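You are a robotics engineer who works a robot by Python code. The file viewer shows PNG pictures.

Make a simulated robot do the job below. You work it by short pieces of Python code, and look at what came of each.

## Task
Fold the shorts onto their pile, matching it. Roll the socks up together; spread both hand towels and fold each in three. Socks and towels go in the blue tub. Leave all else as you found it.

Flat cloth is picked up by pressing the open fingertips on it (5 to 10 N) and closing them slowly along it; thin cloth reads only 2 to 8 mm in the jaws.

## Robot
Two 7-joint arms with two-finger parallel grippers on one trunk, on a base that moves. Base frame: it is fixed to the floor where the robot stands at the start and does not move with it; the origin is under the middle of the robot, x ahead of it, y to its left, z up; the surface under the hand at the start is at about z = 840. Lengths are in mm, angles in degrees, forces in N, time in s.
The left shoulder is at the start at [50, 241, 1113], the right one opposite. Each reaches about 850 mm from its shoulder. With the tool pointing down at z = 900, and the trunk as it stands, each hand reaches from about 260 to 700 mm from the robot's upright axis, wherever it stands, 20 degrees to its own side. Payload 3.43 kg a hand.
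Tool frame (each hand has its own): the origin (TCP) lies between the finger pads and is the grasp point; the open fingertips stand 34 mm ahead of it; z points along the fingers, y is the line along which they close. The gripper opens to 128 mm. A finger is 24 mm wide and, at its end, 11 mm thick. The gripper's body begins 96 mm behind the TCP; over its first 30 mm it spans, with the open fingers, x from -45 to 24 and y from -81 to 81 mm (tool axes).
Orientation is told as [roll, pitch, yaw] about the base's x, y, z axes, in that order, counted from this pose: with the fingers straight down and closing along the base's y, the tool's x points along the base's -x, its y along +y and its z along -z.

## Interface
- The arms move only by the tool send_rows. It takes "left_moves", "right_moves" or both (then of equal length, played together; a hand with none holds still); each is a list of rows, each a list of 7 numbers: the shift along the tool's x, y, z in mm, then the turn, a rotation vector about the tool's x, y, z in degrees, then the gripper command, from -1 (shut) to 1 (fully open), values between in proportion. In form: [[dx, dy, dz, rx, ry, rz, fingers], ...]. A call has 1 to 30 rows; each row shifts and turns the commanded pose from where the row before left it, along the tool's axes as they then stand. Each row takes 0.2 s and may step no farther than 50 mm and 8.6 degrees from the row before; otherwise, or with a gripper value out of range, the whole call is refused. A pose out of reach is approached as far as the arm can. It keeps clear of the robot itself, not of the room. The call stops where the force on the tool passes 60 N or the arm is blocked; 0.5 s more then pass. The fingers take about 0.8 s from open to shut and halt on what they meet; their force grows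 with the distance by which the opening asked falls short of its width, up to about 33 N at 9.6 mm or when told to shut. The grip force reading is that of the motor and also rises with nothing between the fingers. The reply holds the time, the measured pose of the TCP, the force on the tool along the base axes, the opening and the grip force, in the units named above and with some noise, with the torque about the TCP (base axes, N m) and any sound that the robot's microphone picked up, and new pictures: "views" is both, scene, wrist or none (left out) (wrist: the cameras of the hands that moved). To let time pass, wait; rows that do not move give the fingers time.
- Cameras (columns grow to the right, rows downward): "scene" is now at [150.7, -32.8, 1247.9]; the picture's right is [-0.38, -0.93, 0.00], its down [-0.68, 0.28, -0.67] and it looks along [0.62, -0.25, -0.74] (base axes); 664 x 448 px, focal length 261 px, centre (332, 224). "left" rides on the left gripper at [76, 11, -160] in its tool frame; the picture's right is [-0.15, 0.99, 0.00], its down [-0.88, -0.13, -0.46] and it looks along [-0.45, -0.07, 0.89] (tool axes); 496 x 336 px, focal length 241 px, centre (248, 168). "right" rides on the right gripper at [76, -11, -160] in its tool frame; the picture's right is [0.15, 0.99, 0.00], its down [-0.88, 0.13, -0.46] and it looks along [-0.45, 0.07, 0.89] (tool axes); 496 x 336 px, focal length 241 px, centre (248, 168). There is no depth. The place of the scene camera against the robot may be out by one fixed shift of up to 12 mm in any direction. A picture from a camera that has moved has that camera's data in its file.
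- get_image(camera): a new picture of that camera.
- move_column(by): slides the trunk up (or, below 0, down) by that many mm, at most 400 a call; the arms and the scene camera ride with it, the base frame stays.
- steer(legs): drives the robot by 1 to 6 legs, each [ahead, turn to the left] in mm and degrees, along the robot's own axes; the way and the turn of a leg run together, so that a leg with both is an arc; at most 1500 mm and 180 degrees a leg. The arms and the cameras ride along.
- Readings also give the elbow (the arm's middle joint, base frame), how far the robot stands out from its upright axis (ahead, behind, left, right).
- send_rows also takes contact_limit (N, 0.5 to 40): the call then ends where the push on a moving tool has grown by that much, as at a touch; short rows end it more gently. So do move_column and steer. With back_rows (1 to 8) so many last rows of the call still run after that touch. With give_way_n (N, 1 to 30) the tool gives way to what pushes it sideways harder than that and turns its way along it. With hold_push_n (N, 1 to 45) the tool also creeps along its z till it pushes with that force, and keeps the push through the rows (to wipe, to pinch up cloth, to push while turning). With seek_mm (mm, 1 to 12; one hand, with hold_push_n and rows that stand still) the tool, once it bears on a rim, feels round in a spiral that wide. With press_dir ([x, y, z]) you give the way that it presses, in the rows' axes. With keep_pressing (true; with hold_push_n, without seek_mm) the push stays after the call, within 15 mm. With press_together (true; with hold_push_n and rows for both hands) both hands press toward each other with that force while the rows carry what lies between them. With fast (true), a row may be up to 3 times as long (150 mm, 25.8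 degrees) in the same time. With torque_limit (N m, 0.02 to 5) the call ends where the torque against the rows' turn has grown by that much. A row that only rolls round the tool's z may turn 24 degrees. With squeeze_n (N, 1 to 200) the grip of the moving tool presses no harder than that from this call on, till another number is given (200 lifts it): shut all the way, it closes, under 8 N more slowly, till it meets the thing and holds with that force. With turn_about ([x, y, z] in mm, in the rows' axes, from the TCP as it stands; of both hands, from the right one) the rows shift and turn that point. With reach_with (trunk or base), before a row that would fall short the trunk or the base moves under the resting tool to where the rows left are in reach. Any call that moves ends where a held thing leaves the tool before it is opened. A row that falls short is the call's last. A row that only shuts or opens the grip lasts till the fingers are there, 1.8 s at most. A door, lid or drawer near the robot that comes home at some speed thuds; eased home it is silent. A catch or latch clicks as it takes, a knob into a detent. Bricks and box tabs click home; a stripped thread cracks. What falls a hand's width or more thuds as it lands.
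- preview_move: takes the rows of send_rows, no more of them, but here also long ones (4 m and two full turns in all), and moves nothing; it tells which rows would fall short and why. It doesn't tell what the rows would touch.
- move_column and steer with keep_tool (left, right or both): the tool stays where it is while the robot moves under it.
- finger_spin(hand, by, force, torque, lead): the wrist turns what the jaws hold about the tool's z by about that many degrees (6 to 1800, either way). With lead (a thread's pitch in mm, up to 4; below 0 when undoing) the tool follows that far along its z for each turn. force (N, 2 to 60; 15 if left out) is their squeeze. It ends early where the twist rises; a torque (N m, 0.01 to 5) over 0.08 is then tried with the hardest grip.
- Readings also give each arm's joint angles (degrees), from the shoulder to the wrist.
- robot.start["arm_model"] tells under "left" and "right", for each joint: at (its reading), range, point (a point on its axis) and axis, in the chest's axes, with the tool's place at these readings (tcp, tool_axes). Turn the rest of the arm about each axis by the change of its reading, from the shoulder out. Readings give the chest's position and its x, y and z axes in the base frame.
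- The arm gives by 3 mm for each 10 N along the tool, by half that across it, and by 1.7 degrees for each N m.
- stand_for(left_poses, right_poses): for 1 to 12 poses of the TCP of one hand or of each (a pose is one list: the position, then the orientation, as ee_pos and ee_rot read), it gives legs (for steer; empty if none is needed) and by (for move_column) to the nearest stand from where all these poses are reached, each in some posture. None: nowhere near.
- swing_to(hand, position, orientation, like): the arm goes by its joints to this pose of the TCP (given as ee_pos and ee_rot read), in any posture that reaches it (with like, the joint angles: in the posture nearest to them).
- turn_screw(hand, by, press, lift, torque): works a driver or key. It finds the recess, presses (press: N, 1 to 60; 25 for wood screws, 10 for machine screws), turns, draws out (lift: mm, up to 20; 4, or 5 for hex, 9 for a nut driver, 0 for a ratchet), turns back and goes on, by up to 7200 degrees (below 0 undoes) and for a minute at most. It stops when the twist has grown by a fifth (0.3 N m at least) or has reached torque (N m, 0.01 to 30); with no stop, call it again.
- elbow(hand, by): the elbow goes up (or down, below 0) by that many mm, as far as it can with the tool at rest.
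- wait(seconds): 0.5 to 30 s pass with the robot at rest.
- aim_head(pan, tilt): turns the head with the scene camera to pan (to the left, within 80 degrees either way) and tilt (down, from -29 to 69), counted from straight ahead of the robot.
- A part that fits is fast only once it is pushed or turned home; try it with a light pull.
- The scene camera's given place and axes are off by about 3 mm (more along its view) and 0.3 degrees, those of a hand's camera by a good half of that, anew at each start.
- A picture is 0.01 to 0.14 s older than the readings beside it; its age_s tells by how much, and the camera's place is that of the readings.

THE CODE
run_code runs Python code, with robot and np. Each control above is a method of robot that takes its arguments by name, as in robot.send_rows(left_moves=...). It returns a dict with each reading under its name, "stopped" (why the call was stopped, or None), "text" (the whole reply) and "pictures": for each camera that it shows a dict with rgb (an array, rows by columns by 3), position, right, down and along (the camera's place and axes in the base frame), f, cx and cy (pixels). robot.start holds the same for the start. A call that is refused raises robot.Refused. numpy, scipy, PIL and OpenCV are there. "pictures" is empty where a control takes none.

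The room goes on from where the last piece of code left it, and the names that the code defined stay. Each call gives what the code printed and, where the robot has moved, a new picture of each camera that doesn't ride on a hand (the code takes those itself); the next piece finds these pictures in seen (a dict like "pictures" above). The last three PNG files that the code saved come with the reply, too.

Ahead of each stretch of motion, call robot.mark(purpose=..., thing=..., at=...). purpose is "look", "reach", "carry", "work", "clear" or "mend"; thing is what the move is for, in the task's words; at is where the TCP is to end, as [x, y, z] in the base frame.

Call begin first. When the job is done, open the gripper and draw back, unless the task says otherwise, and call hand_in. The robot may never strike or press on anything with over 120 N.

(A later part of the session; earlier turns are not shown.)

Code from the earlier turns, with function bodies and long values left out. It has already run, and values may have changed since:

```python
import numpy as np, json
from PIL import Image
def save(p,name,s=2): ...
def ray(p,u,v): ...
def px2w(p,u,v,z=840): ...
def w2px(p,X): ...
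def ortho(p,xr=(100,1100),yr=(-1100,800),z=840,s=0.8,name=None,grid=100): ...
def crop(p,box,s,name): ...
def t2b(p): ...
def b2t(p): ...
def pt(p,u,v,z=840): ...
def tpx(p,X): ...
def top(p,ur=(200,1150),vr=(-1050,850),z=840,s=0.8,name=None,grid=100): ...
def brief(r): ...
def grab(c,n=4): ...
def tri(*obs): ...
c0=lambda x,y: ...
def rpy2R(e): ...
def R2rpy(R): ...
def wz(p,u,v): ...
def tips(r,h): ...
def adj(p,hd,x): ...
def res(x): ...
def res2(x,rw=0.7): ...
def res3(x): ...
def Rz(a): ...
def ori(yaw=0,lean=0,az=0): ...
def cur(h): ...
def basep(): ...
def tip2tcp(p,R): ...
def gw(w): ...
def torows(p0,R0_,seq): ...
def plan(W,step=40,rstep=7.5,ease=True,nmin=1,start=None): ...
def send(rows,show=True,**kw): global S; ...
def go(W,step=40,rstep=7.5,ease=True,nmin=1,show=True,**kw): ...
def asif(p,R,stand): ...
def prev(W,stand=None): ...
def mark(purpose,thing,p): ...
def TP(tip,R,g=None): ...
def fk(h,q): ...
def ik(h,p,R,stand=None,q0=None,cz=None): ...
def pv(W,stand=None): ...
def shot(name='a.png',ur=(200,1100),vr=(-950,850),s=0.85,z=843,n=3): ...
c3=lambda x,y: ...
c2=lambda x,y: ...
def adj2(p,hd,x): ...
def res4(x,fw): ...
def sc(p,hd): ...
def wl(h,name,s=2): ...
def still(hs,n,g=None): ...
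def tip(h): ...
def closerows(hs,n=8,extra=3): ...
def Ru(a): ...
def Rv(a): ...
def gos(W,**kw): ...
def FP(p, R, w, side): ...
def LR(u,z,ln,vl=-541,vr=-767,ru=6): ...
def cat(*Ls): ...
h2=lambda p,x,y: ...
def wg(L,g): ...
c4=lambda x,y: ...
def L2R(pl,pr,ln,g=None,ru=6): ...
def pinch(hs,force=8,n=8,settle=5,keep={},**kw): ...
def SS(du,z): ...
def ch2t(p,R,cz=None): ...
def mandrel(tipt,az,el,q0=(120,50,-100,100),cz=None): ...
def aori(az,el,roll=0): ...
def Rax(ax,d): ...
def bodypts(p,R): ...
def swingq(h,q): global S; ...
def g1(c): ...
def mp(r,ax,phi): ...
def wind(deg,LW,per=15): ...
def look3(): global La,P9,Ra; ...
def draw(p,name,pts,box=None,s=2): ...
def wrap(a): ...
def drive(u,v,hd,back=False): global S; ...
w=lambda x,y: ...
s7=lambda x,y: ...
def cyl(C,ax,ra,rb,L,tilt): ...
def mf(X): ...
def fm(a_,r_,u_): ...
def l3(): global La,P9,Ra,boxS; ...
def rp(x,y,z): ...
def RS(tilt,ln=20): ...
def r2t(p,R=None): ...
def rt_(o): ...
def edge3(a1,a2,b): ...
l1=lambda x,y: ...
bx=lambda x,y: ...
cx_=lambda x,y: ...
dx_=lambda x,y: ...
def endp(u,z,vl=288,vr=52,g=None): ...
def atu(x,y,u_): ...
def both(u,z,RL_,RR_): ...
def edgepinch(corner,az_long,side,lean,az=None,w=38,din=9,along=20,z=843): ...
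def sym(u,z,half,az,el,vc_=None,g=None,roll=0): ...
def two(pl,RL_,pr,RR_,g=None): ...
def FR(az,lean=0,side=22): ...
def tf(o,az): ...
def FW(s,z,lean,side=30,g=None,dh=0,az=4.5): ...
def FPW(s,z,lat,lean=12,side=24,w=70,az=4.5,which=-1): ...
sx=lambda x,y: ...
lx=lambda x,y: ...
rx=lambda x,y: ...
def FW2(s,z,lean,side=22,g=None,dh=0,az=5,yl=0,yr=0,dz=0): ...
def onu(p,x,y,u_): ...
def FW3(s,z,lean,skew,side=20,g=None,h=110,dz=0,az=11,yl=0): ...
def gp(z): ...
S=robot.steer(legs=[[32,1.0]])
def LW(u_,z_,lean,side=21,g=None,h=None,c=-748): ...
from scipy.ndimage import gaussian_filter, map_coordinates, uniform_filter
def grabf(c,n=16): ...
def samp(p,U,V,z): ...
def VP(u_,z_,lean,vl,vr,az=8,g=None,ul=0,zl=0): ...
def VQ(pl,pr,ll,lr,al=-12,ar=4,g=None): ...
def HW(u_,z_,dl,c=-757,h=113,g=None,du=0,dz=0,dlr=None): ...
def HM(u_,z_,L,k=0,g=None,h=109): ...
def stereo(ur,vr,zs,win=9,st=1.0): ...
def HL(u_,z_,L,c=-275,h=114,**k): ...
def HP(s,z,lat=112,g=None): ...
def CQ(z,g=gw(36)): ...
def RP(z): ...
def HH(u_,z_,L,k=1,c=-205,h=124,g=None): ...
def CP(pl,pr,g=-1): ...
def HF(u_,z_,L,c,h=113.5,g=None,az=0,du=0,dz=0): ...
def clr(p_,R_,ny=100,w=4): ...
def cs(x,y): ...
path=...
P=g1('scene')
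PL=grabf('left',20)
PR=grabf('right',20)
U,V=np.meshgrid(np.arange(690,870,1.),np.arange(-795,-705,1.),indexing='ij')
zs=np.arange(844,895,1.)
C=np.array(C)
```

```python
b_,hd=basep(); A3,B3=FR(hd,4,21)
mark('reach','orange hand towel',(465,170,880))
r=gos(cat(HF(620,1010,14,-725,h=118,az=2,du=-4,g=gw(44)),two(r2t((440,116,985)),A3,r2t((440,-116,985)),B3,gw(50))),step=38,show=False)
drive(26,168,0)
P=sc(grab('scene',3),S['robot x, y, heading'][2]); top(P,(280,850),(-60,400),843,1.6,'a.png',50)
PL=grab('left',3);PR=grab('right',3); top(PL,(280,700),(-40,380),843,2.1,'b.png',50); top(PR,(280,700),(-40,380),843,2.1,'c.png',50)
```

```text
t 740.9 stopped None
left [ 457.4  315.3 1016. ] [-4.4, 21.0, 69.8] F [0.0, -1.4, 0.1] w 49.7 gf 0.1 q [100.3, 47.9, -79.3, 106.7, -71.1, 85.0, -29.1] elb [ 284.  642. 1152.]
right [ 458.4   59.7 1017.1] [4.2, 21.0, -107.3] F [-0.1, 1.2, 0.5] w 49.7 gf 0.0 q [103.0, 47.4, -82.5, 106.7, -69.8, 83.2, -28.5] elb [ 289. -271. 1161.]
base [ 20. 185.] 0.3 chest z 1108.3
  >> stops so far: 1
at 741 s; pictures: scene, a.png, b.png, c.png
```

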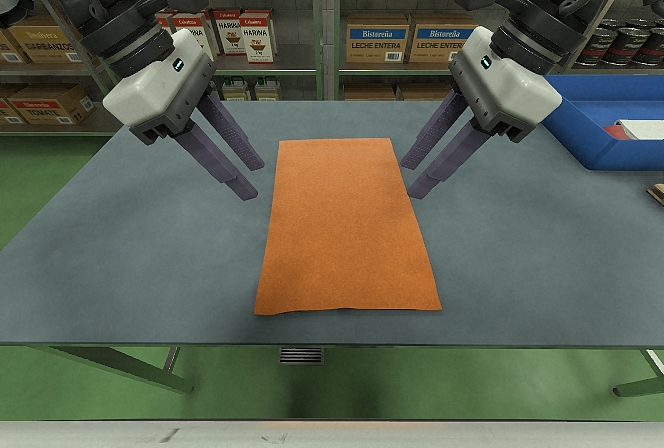

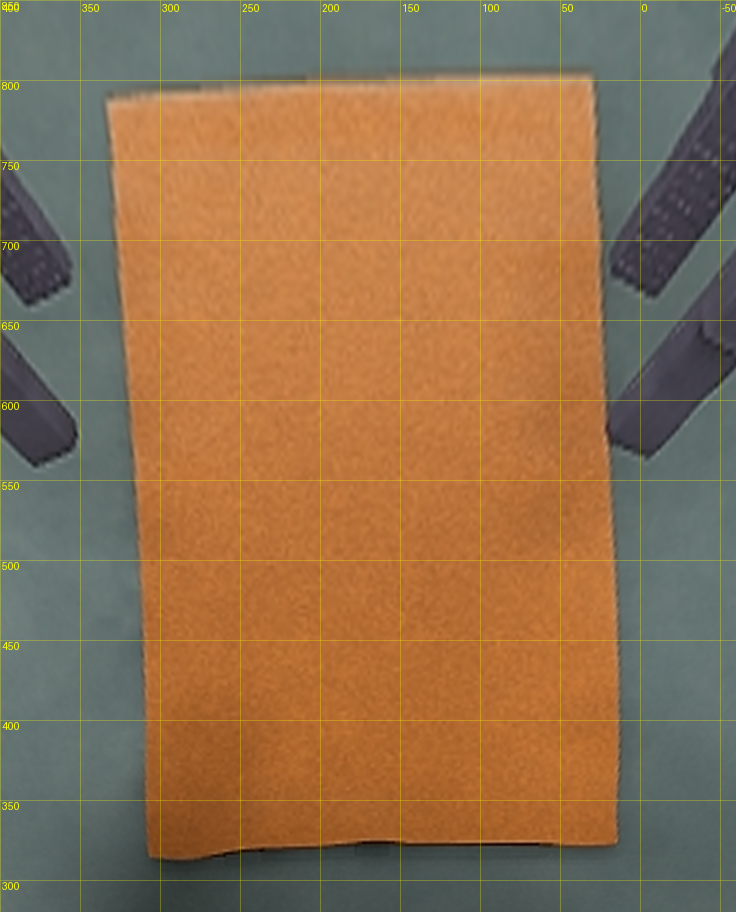

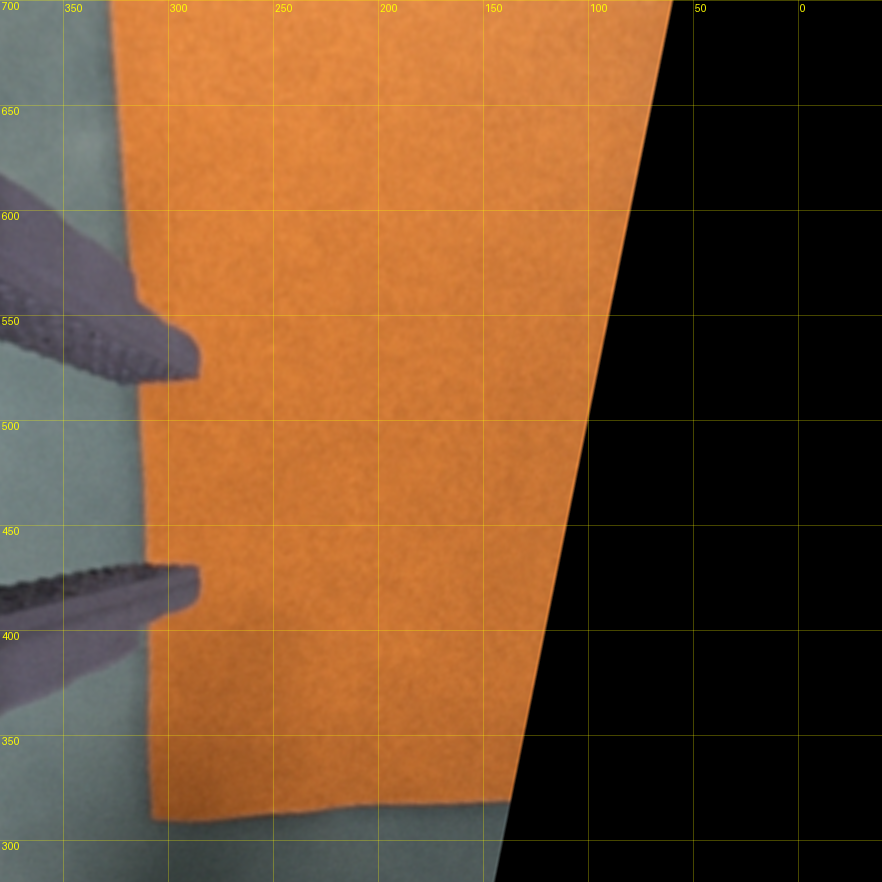

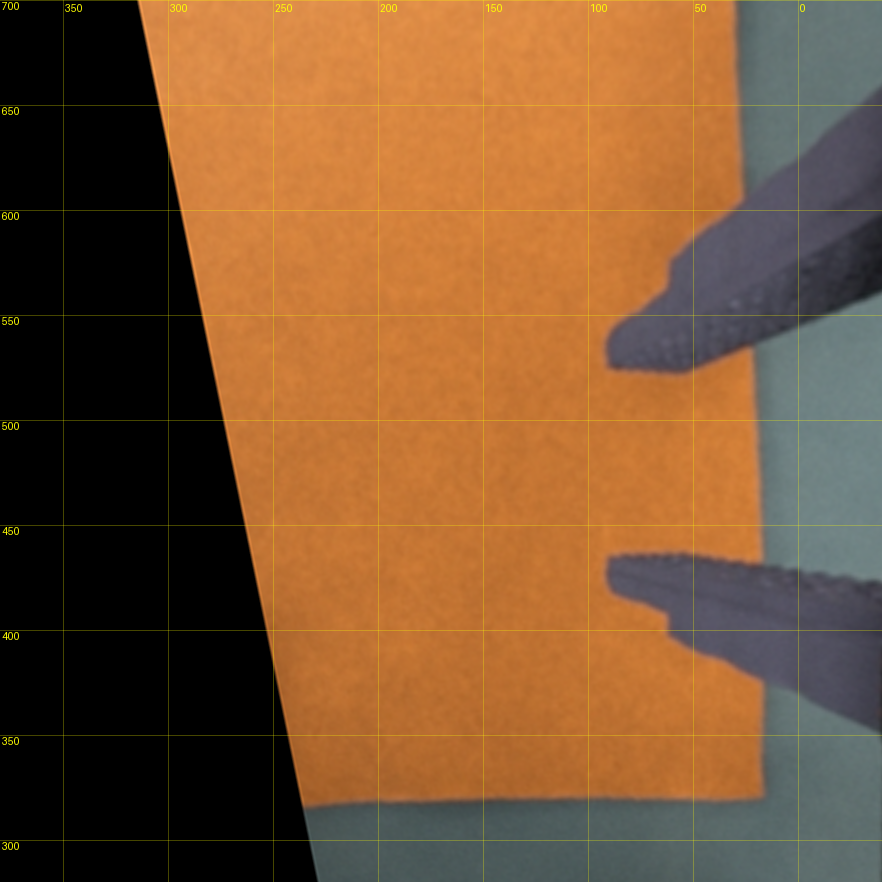

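```python
A_,B_=FR(2,0,21)
r=gos(cat(CP((453,291,885),(462,38,885),gw(52)),CP((454,291,845),(463,38,845),gw(52))),step=26,show=False)
pinch(['left','right'],force=8.5,n=10,settle=4,keep={'left':-0.5,'right':0.5})
tl,tr=tip('left'),tip('right'); RL0=cur('left')[1]; RR0=cur('right')[1]
mark('carry','orange hand towel',(700,-750,1200))
r=gos(cat(two(tl+[0,0,8],RL0,tr+[0,0,8],RR0),two(tl+[1,0,20],RL0,tr+[0,0,20],RR0),two(tl+[12,1,70],RL0,tr+[6,-1,70],RR0)),step=12)
PL=grab('left',1);PR=grab('right',1); save(PL,'b.png'); save(PR,'c.png')
```

```text
pressed [('left', array([454.4, 279.4, 847.8]), [0.1, 2.5, 9.1]), ('right', array([462.4,  49. , 848.5]), [-0.8, -1.0, 9.9])]
t 747.5 stopped None
left [464.4 290.6 879.4] [0.1, 21.2, 73.1] F [-3.3, 0.6, 9.2] w 7.8 gf 4.5 q [87.3, 44.6, -88.0, 106.0, -81.7, 72.0, -28.6] elb [ 301.  628. 1096.]
right [473.3  38.7 880.2] [0.2, 21.1, -106.8] F [-3.3, 2.1, 9.8] w 8.6 gf 9.8 q [88.8, 49.5, -89.6, 104.0, -77.8, 72.9, -39.1] elb [ 288. -280. 1102.]
base [ 20. 185.] 0.3 chest z 1105.9
  >> left joints allow a turn about the tool's z of: [140.0, -200.0]
  >> right joints allow a turn about the tool's z of: [210.0, -130.0]
  >> stops so far: 1
[array([464.8, 278.3, 847.7]), array([473. ,  50.9, 848.5])]
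t 749.8 stopped None
left [477.5 291.3 944.2] [0.3, 21.0, 73.3] F [0.2, 0.2, -1.7] w 4.2 gf 32.6 q [93.2, 42.8, -83.5, 101.9, -75.6, 79.6, -28.9] elb [ 306.  621. 1121.]
right [481.   36.5 945. ] [0.0, 20.9, -107.0] F [0.0, 1.1, 0.0] w 4.4 gf 33.0 q [94.6, 48.3, -85.2, 101.2, -72.5, 80.9, -38.4] elb [ 291. -275. 1125.]
base [ 20. 185.] 0.3 chest z 1105.9
  >> left joints allow a turn about the tool's z of: [140.0, -230.0]
  >> right joints allow a turn about the tool's z of: [230.0, -130.0]
  >> stops so far: 1
at 750 s; pictures: scene, b.png, c.png
```

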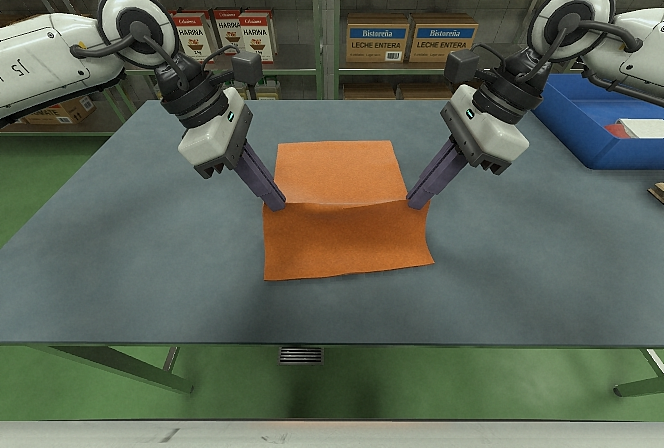

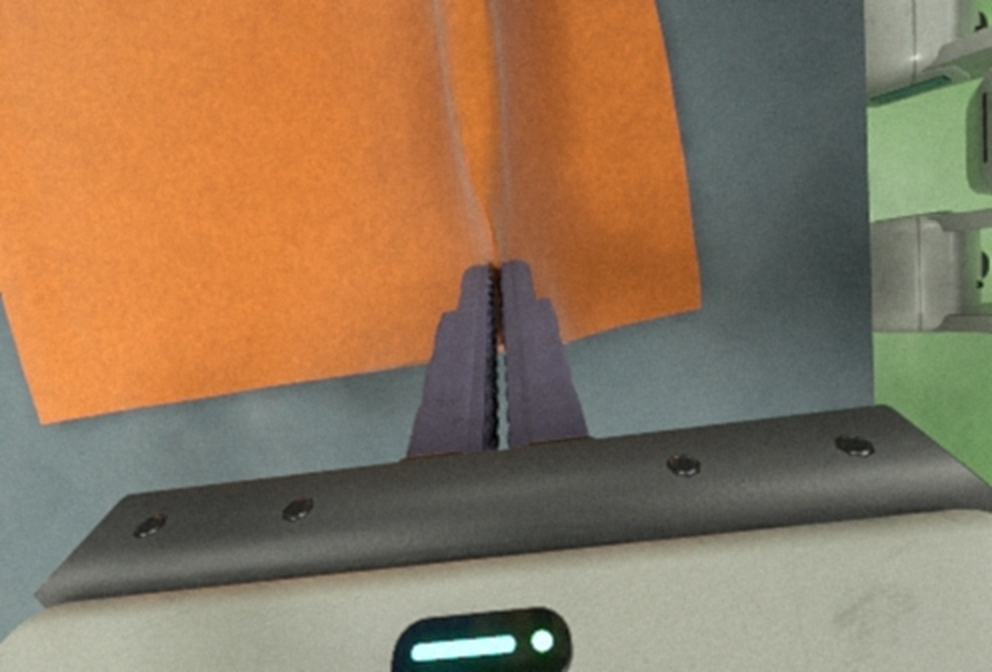

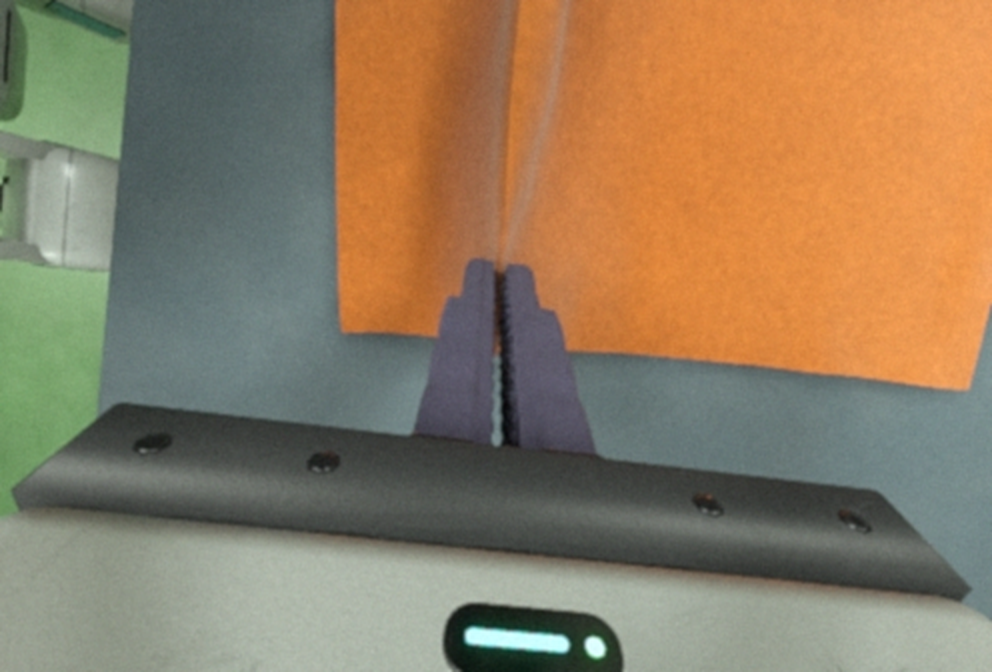

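```python
RL0=Rz(-2)@RL0; RR0=Rz(-2)@RR0
HO=lambda *a,**k: HF(*a,**{'h':115.5,**k})
r=gos(cat(HO(505,1010,8,166,az=1),HO(540,1130,24,174),HO(545,1265,42,185)),step=30)
P=g1('scene'); save(P,'a.png')
```

```text
t 752.9 stopped None
left [ 522.8  312.1 1288.9] [-44.2, 15.3, 56.6] F [0.2, -1.6, -1.0] w 3.9 gf 31.4 q [123.3, 38.5, -68.9, 90.1, -83.5, 89.1, -39.3] elb [ 274.  604. 1258.]
right [ 522.9   56.7 1288.5] [44.5, 15.6, -93.9] F [1.5, 0.5, -1.8] w 3.9 gf 33.2 q [124.6, 39.4, -70.8, 90.9, -82.4, 87.7, -38.7] elb [ 274. -240. 1260.]
base [ 20. 185.] 0.3 chest z 1112.2
  >> left joints allow a turn about the tool's z of: [130.0, -210.0]
  >> right joints allow a turn about the tool's z of: [210.0, -130.0]
  >> stops so far: 1
at 753 s; pictures: scene, a.png
```

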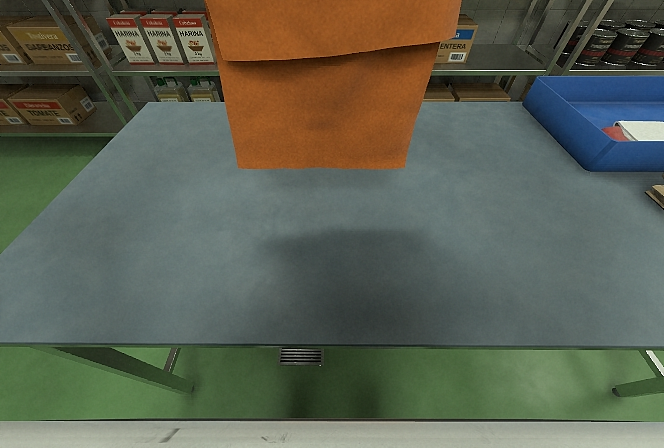

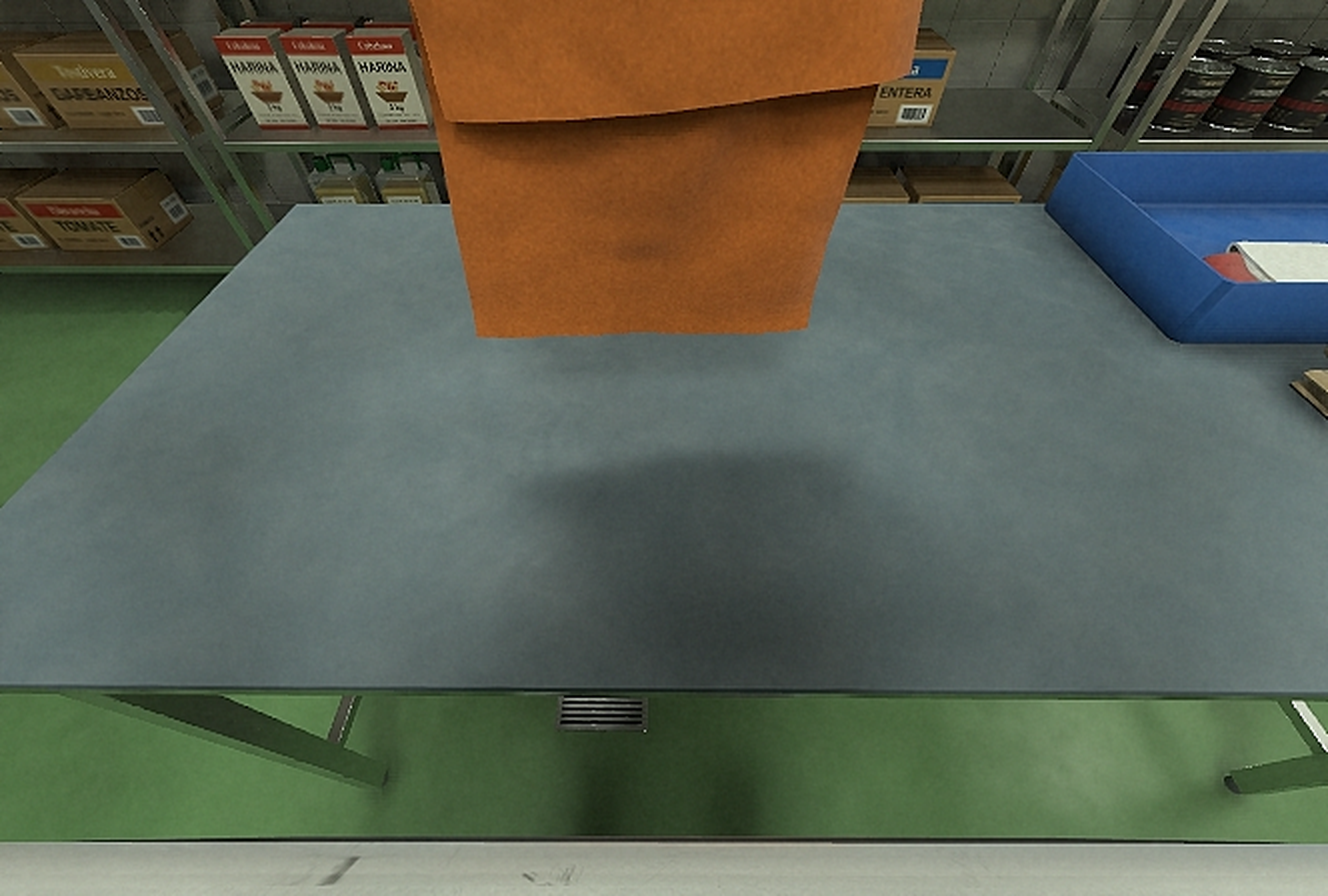

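```python
drive(26,-712,0)
P=sc(grab('scene',2),S['robot x, y, heading'][2]); save(P,'a.png')
```

```text
t 768.3 stopped None
left [ 517.6 -554.4 1288.6] [-44.3, 15.7, 56.7] F [0.3, 0.1, 0.8] w 3.9 gf 31.6 q [123.0, 38.8, -68.6, 90.4, -83.3, 88.8, -39.4] elb [ 267. -264. 1256.]
right [ 520.  -809.8 1287.7] [44.3, 15.4, -93.7] F [1.6, 1.1, -0.7] w 3.9 gf 33.2 q [124.7, 39.2, -70.9, 91.0, -82.7, 87.9, -38.4] elb [  274. -1108.  1261.]
base [  12. -690.] 0.7 chest z 1112.2
  >> stops so far: 1
at 769 s; pictures: scene, a.png
```

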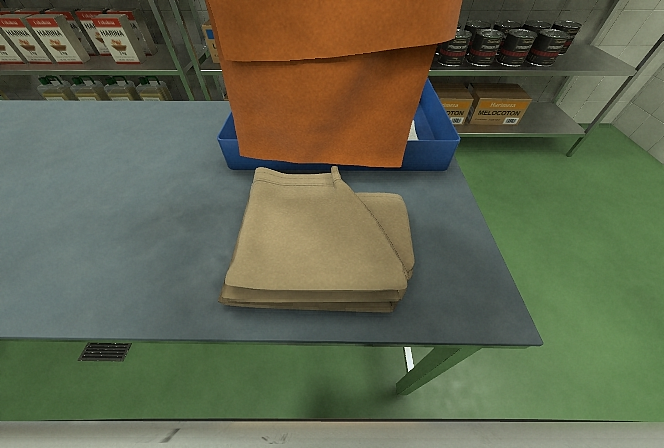

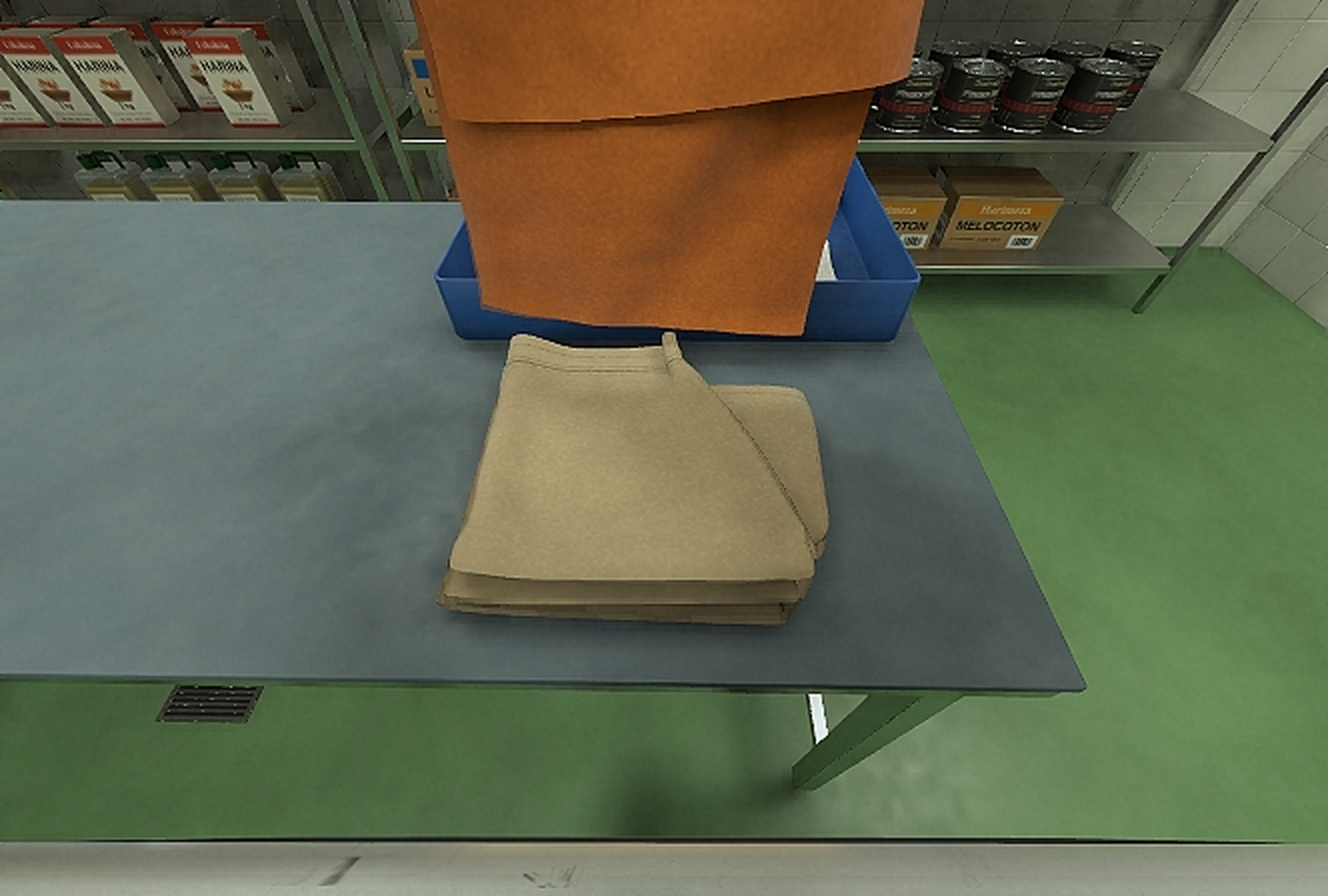

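```python
r=gos(cat(HO(615,1280,44,-715),HO(695,1272,44,-748),HO(698,1228,42,-752)),step=24)
P=sc(grab('scene',2),S['robot x, y, heading'][2]); crop(P,(220,0,480,180),4,'a.png')
PL=grab('left',2);PR=grab('right',2); save(PL,'b.png'); save(PR,'c.png')
```

```text
t 772.1 stopped None
left [ 677.1 -624.2 1251.6] [-43.9, 15.4, 56.5] F [2.7, -0.5, 1.3] w 3.9 gf 31.3 q [116.0, 14.6, -73.9, 51.9, -91.3, 77.6, -57.6] elb [ 332. -383. 1251.]
right [ 676.7 -880.1 1252.2] [44.5, 15.5, -94.3] F [0.2, -0.5, -0.4] w 3.9 gf 32.8 q [115.2, 32.2, -73.0, 58.6, -87.5, 80.2, -66.6] elb [  314. -1075.  1234.]
base [  13. -690.] 0.7 chest z 1112.2
  >> left joints allow a turn about the tool's z of: [110.0, -230.0]
  >> right joints allow a turn about the tool's z of: [240.0, -100.0]
  >> stops so far: 1
at 773 s; pictures: scene, a.png, b.png, c.png
```

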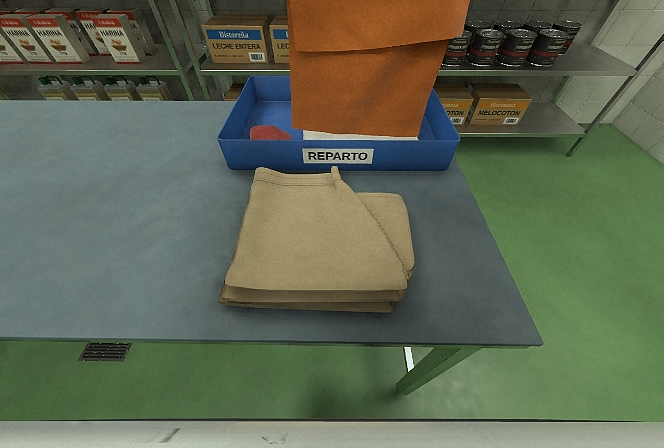

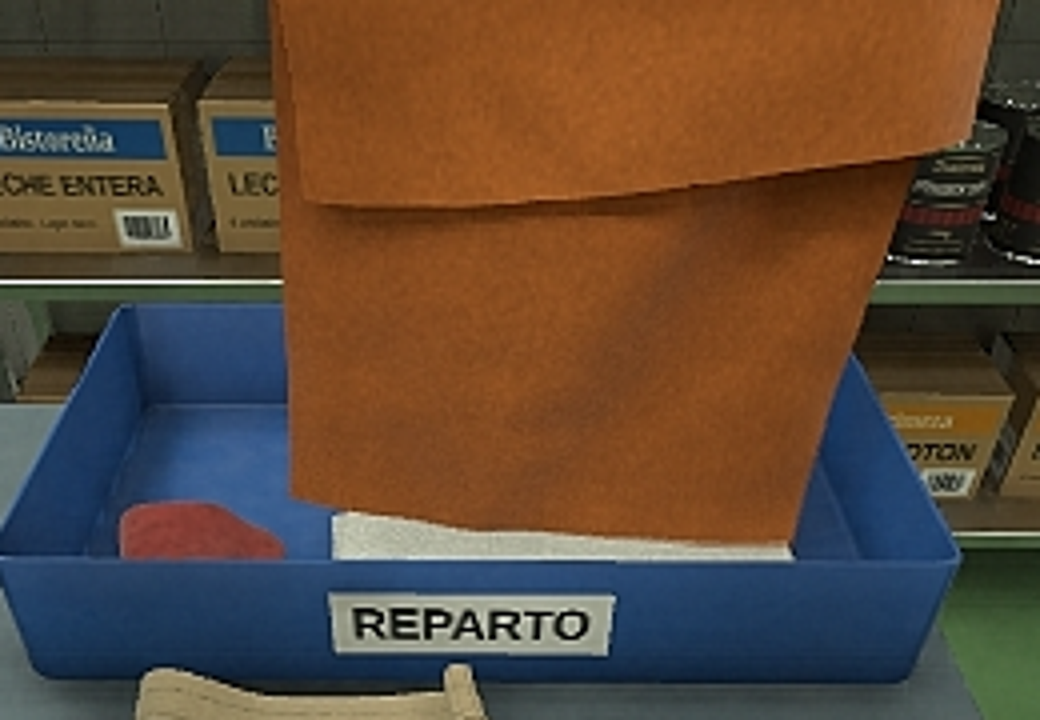

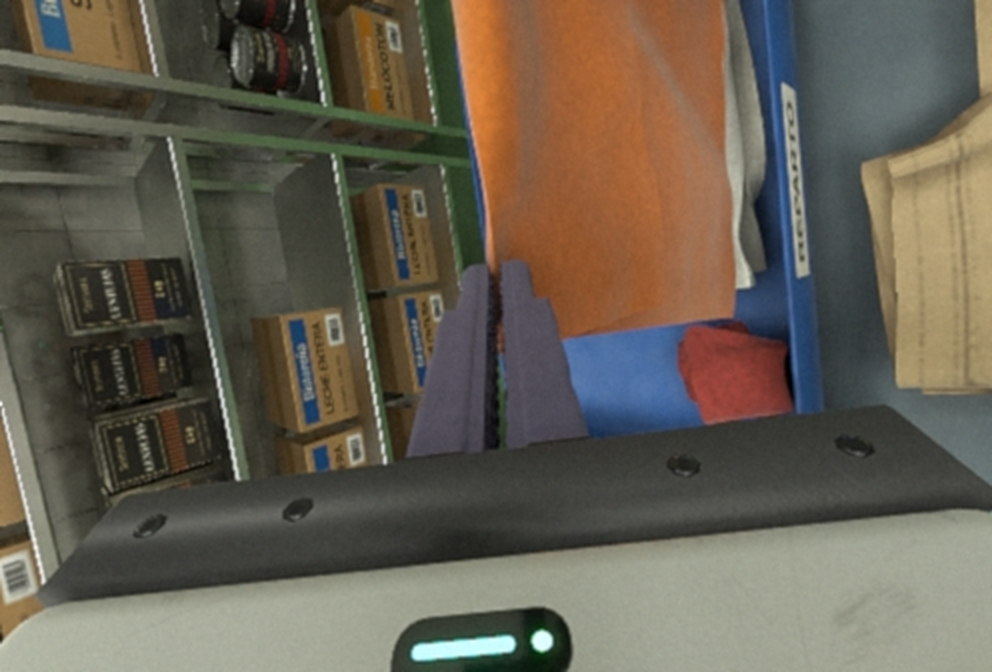

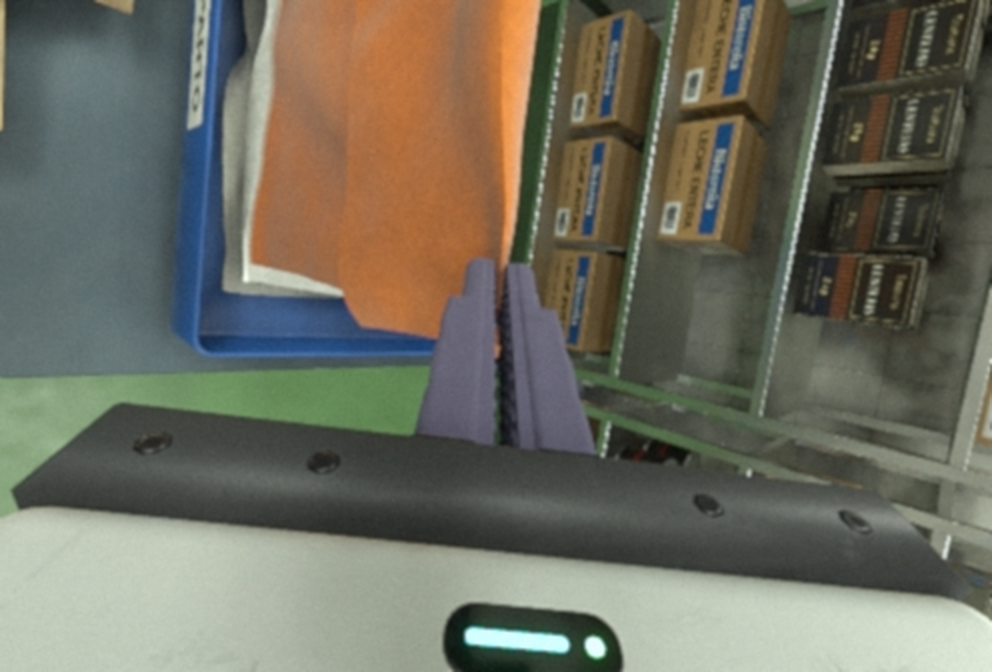

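```python
def cs(x,y): return (P,220+x/4,y/4)
print('shortL',tri(cs(305,201),h2(PL,646,325)),'shortR',tri(cs(972,139),h2(PR,358,326)))
print('longL',tri(cs(293,497),h2(PL,733,316)),'longR',tri(cs(793,544),h2(PR,251,264)))
print('shortM',[onu(P,220+620/4,194/4,u_).tolist() for u_ in (690,705,720)],'longM',[onu(P,220+540/4,531/4,u_).tolist() for u_ in (700,715,730)])
print(tip('left'),tip('right'))
```

```text
shortL (array([ 709.6, -605.6, 1080.9]), [6.7, 6.7]) shortR (array([ 705.6, -903.3, 1105.7]), [1.5, 1.5])
longL (array([ 703.5, -587.5,  939.7]), [2.9, 2.9]) longR (array([ 706.5, -877.2,  911.1]), [1.6, 1.6])
shortM [[690.0, -753.0, 1089.0], [705.0, -755.0, 1085.0], [720.0, -757.0, 1081.0]] longM [[700.0, -730.0, 922.0], [715.0, -732.0, 913.0], [730.0, -733.0, 904.0]]
[ 698.23460055 -636.47681575 1227.98087948] [ 698.16869904 -867.8278207  1228.83146498]
at 773 s; pictures: none, as the robot has not moved
```

```python
mark('work','orange hand towel',(720,-755,912))
path=[(699,1198,42),(712,1176,43),(762,1129,46),(818,1074,51),(848,1044,54),(851,1030,54)]
W_=cat(*[HO(*a,-756) for a in path]); print(pv(W_))
r=gos(W_,step=16)
P=sc(grab('scene',2),S['robot x, y, heading'][2]); crop(P,(220,20,480,180),4,'a.png')
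PL=grab('left',2);PR=grab('right',2); save(PL,'b.png'); save(PR,'c.png')
```

```text
every row is in reach
t 777.1 stopped None
left [ 825.5 -628.7 1048.5] [-56.0, 12.2, 53.7] F [1.0, -0.3, 0.4] w 3.9 gf 31.8 q [92.9, 5.3, -77.4, 32.0, -99.2, 42.4, -75.6] elb [ 371. -434. 1133.]
right [ 823.8 -883.6 1047.8] [56.0, 12.3, -91.3] F [2.4, 0.2, 0.8] w 3.9 gf 33.4 q [90.5, 24.9, -73.3, 42.7, -92.6, 45.5, -86.7] elb [  359. -1039.  1120.]
base [  13. -690.] 0.7 chest z 1112.2
  >> left joints allow a turn about the tool's z of: [90.0, -250.0]
  >> right joints allow a turn about the tool's z of: [260.0, -80.0]
  >> stops so far: 1
at 778 s; pictures: scene, a.png, b.png, c.png
```

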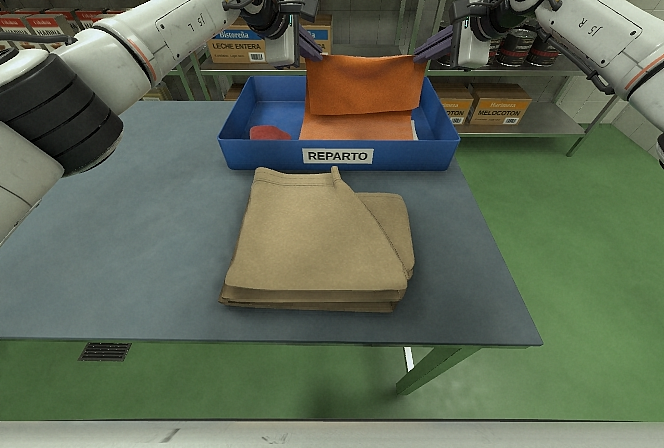

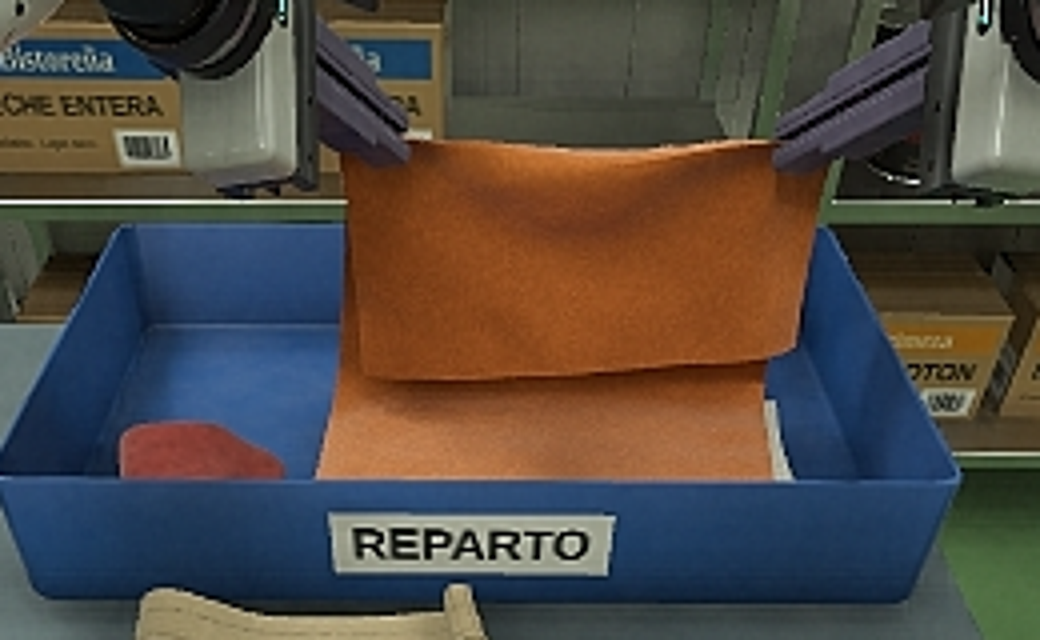

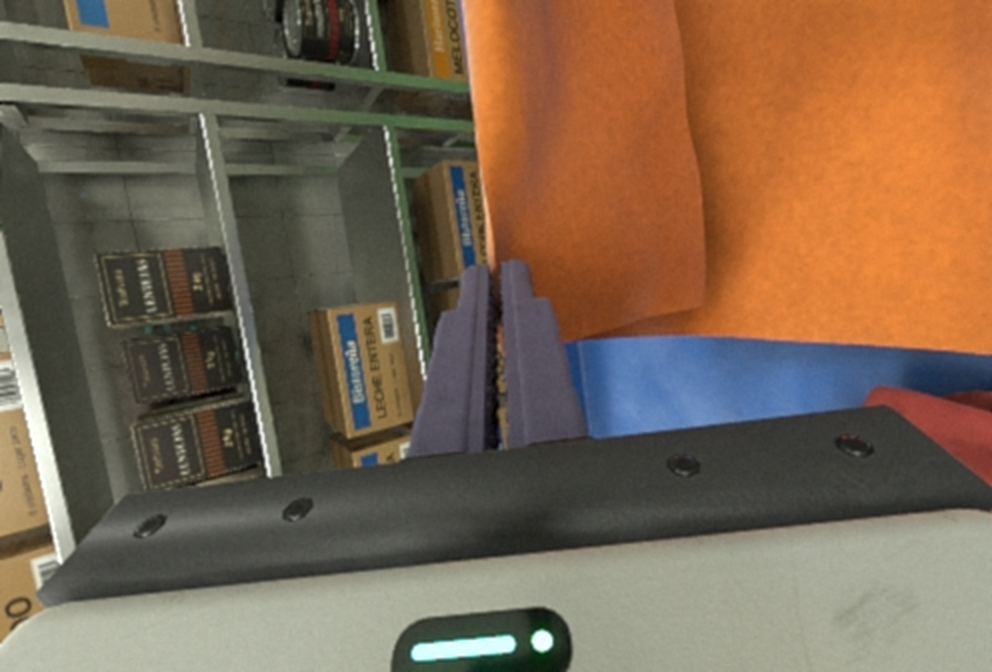

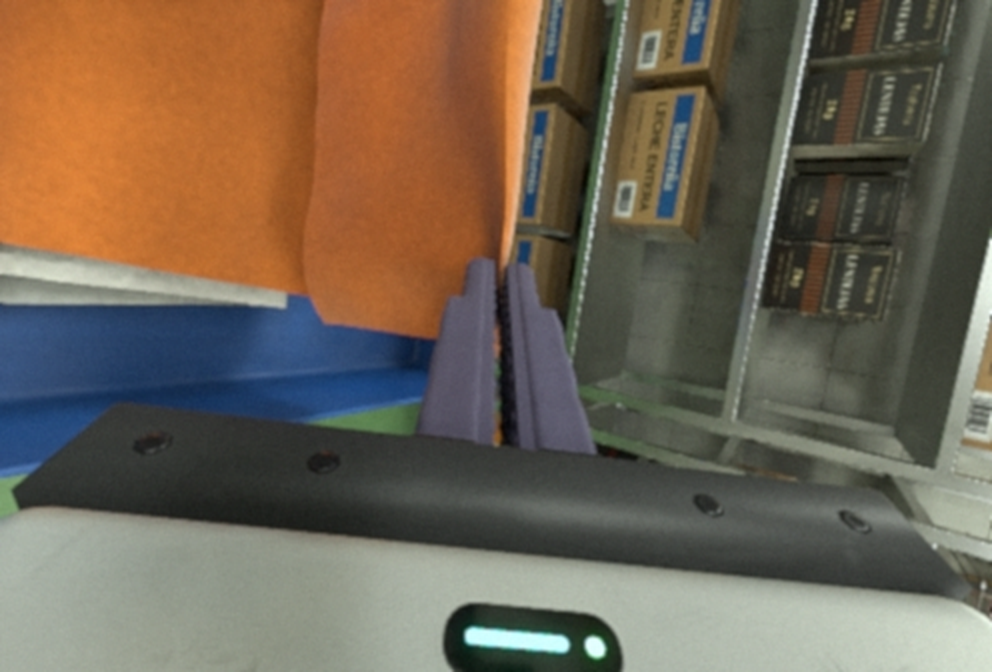

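```python
def cs(x,y): return (P,220+x/4,20+y/4)
print('shortL',tri(cs(363,376),h2(PL,703,305)),'shortR',tri(cs(795,348),h2(PR,326,324)))
print('shortM',[onu(P,220+570/4,20+375/4,u_).tolist() for u_ in (845,858,870)])
print('bottom edges',[pt(PL,x/2,y/2,868).round() for x,y in((990,353),(800,342))],[pt(PR,x/2,y/2,868).round() for x,y in((2,243),(200,277))])
print(tip('left'),tip('right'))
```

```text
shortL (array([ 848.9, -616. ,  889.3]), [0.5, 0.5]) shortR (array([ 858.6, -908.3,  906.8]), [3.8, 3.8])
shortM [[845.0, -759.0, 893.0], [858.0, -761.0, 886.0], [870.0, -762.0, 880.0]]
bottom edges [array([ 733., -587.,  868.]), array([ 807., -590.,  868.])] [array([ 732., -880.,  868.]), array([ 808., -886.,  868.])]
[ 851.13030949 -641.03490412 1029.91682292] [ 849.45536809 -871.22020153 1029.22386365]
at 778 s; pictures: none, as the robot has not moved
```

```python
path=[(854,1013,54),(840,1000,50),(816,982,43),(794,965,36)]
r=gos(cat(*[HO(*a,-755) for a in path]),step=12)
P=sc(grab('scene',2),S['robot x, y, heading'][2]); crop(P,(220,20,480,180),4,'a.png')
PL=grab('left',2);PR=grab('right',2); save(PL,'b.png'); save(PR,'c.png')
```

```text
t 780.4 stopped None
left [ 775.6 -628.2  991.2] [-37.7, 17.0, 58.4] F [1.3, -2.4, 0.8] w 3.9 gf 30.7 q [92.1, 5.8, -77.4, 33.1, -94.0, 58.2, -72.2] elb [ 371. -431. 1128.]
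right [ 775.9 -882.3  990.8] [38.1, 16.6, -96.2] F [1.7, 0.3, 0.3] w 3.9 gf 33.1 q [90.4, 25.2, -75.6, 43.5, -89.6, 60.5, -80.5] elb [  358. -1039.  1119.]
base [  13. -690.] 0.7 chest z 1112.2
  >> left joints allow a turn about the tool's z of: [100.0, -240.0]
  >> right joints allow a turn about the tool's z of: [250.0, -90.0]
  >> stops so far: 1
at 780 s; pictures: scene, a.png, b.png, c.png
```

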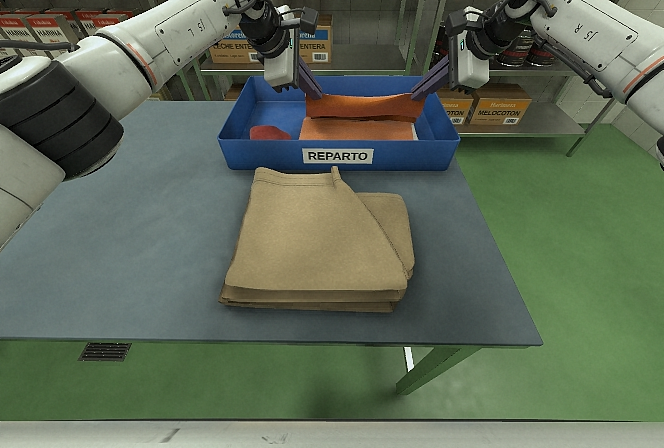

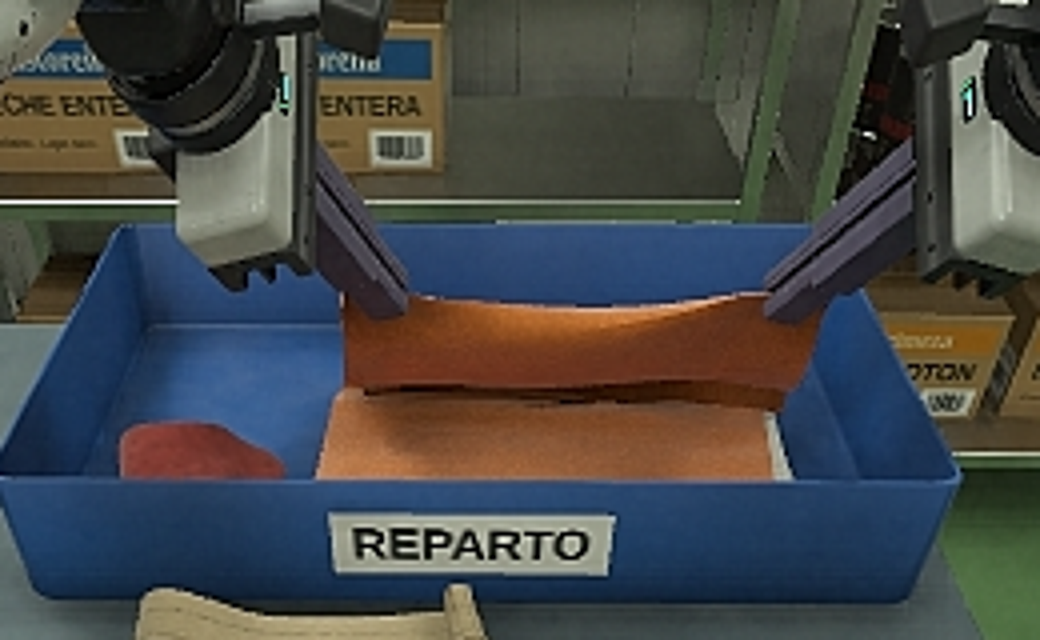

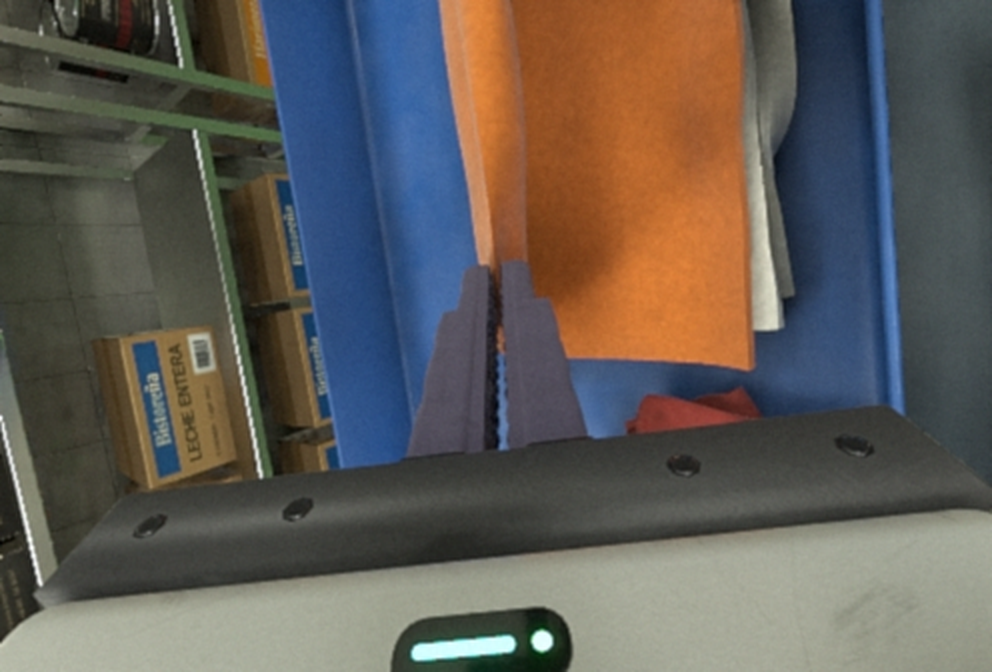

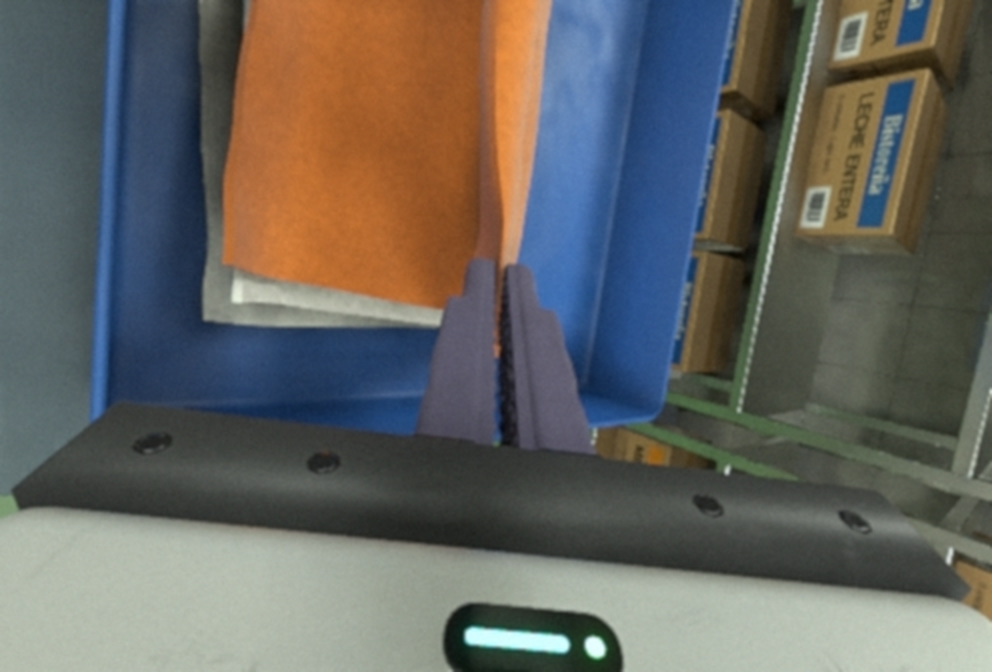

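```python
print('bottom hem',[pt(p_,x/2,y/2,872).round() for p_,x,y in((PL,754,371),(PL,741,20),(PR,223,263),(PR,240,70))])
path=[(762,933,26),(740,910,20),(727,896,17)]
for a in path+[(720,886,16)]:
    W_=HO(*a,-752); print(a,[(ik(h,*W_[h][:2])[0][3],clr(*W_[h][:2])) for h in W_])
r=gos(cat(*[HO(*a,-752) for a in path]),step=12)
P=sc(grab('scene',2),S['robot x, y, heading'][2]); crop(P,(220,20,480,180),4,'a.png')
PL=grab('left',2);PR=grab('right',2); save(PL,'b.png'); save(PR,'c.png')
```

```text
bottom hem [array([ 715., -584.,  872.]), array([ 709., -744.,  872.]), array([ 708., -875.,  872.]), array([ 709., -790.,  872.])]
(762, 933, 26) [(np.float64(28.0), (70, 302)), (np.float64(39.0), (69, 63))]
(740, 910, 20) [(np.float64(27.0), (43, 301)), (np.float64(38.0), (43, 54))]
(727, 896, 17) [(np.float64(28.0), (28, 301)), (np.float64(39.0), (28, 47))]
(720, 886, 16) [(np.float64(31.0), (19, 301)), (np.float64(41.0), (18, 39))]
t 782.7 stopped None
left [ 718.2 -624.2  926.4] [-17.8, 20.3, 64.6] F [2.1, -0.8, 1.2] w 3.9 gf 30.9 q [89.2, 3.9, -76.6, 28.0, -88.2, 72.7, -72.2] elb [ 372. -442. 1113.]
right [ 717.4 -879.8  926. ] [18.0, 20.2, -102.2] F [2.2, -0.1, 0.1] w 3.9 gf 33.0 q [88.0, 23.3, -76.7, 39.6, -84.5, 75.1, -78.3] elb [  361. -1031.  1106.]
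base [  13. -690.] 0.7 chest z 1112.2
  >> left joints allow a turn about the tool's z of: [100.0, -240.0]
  >> right joints allow a turn about the tool's z of: [250.0, -90.0]
  >> stops so far: 1
at 783 s; pictures: scene, a.png, b.png, c.png
```

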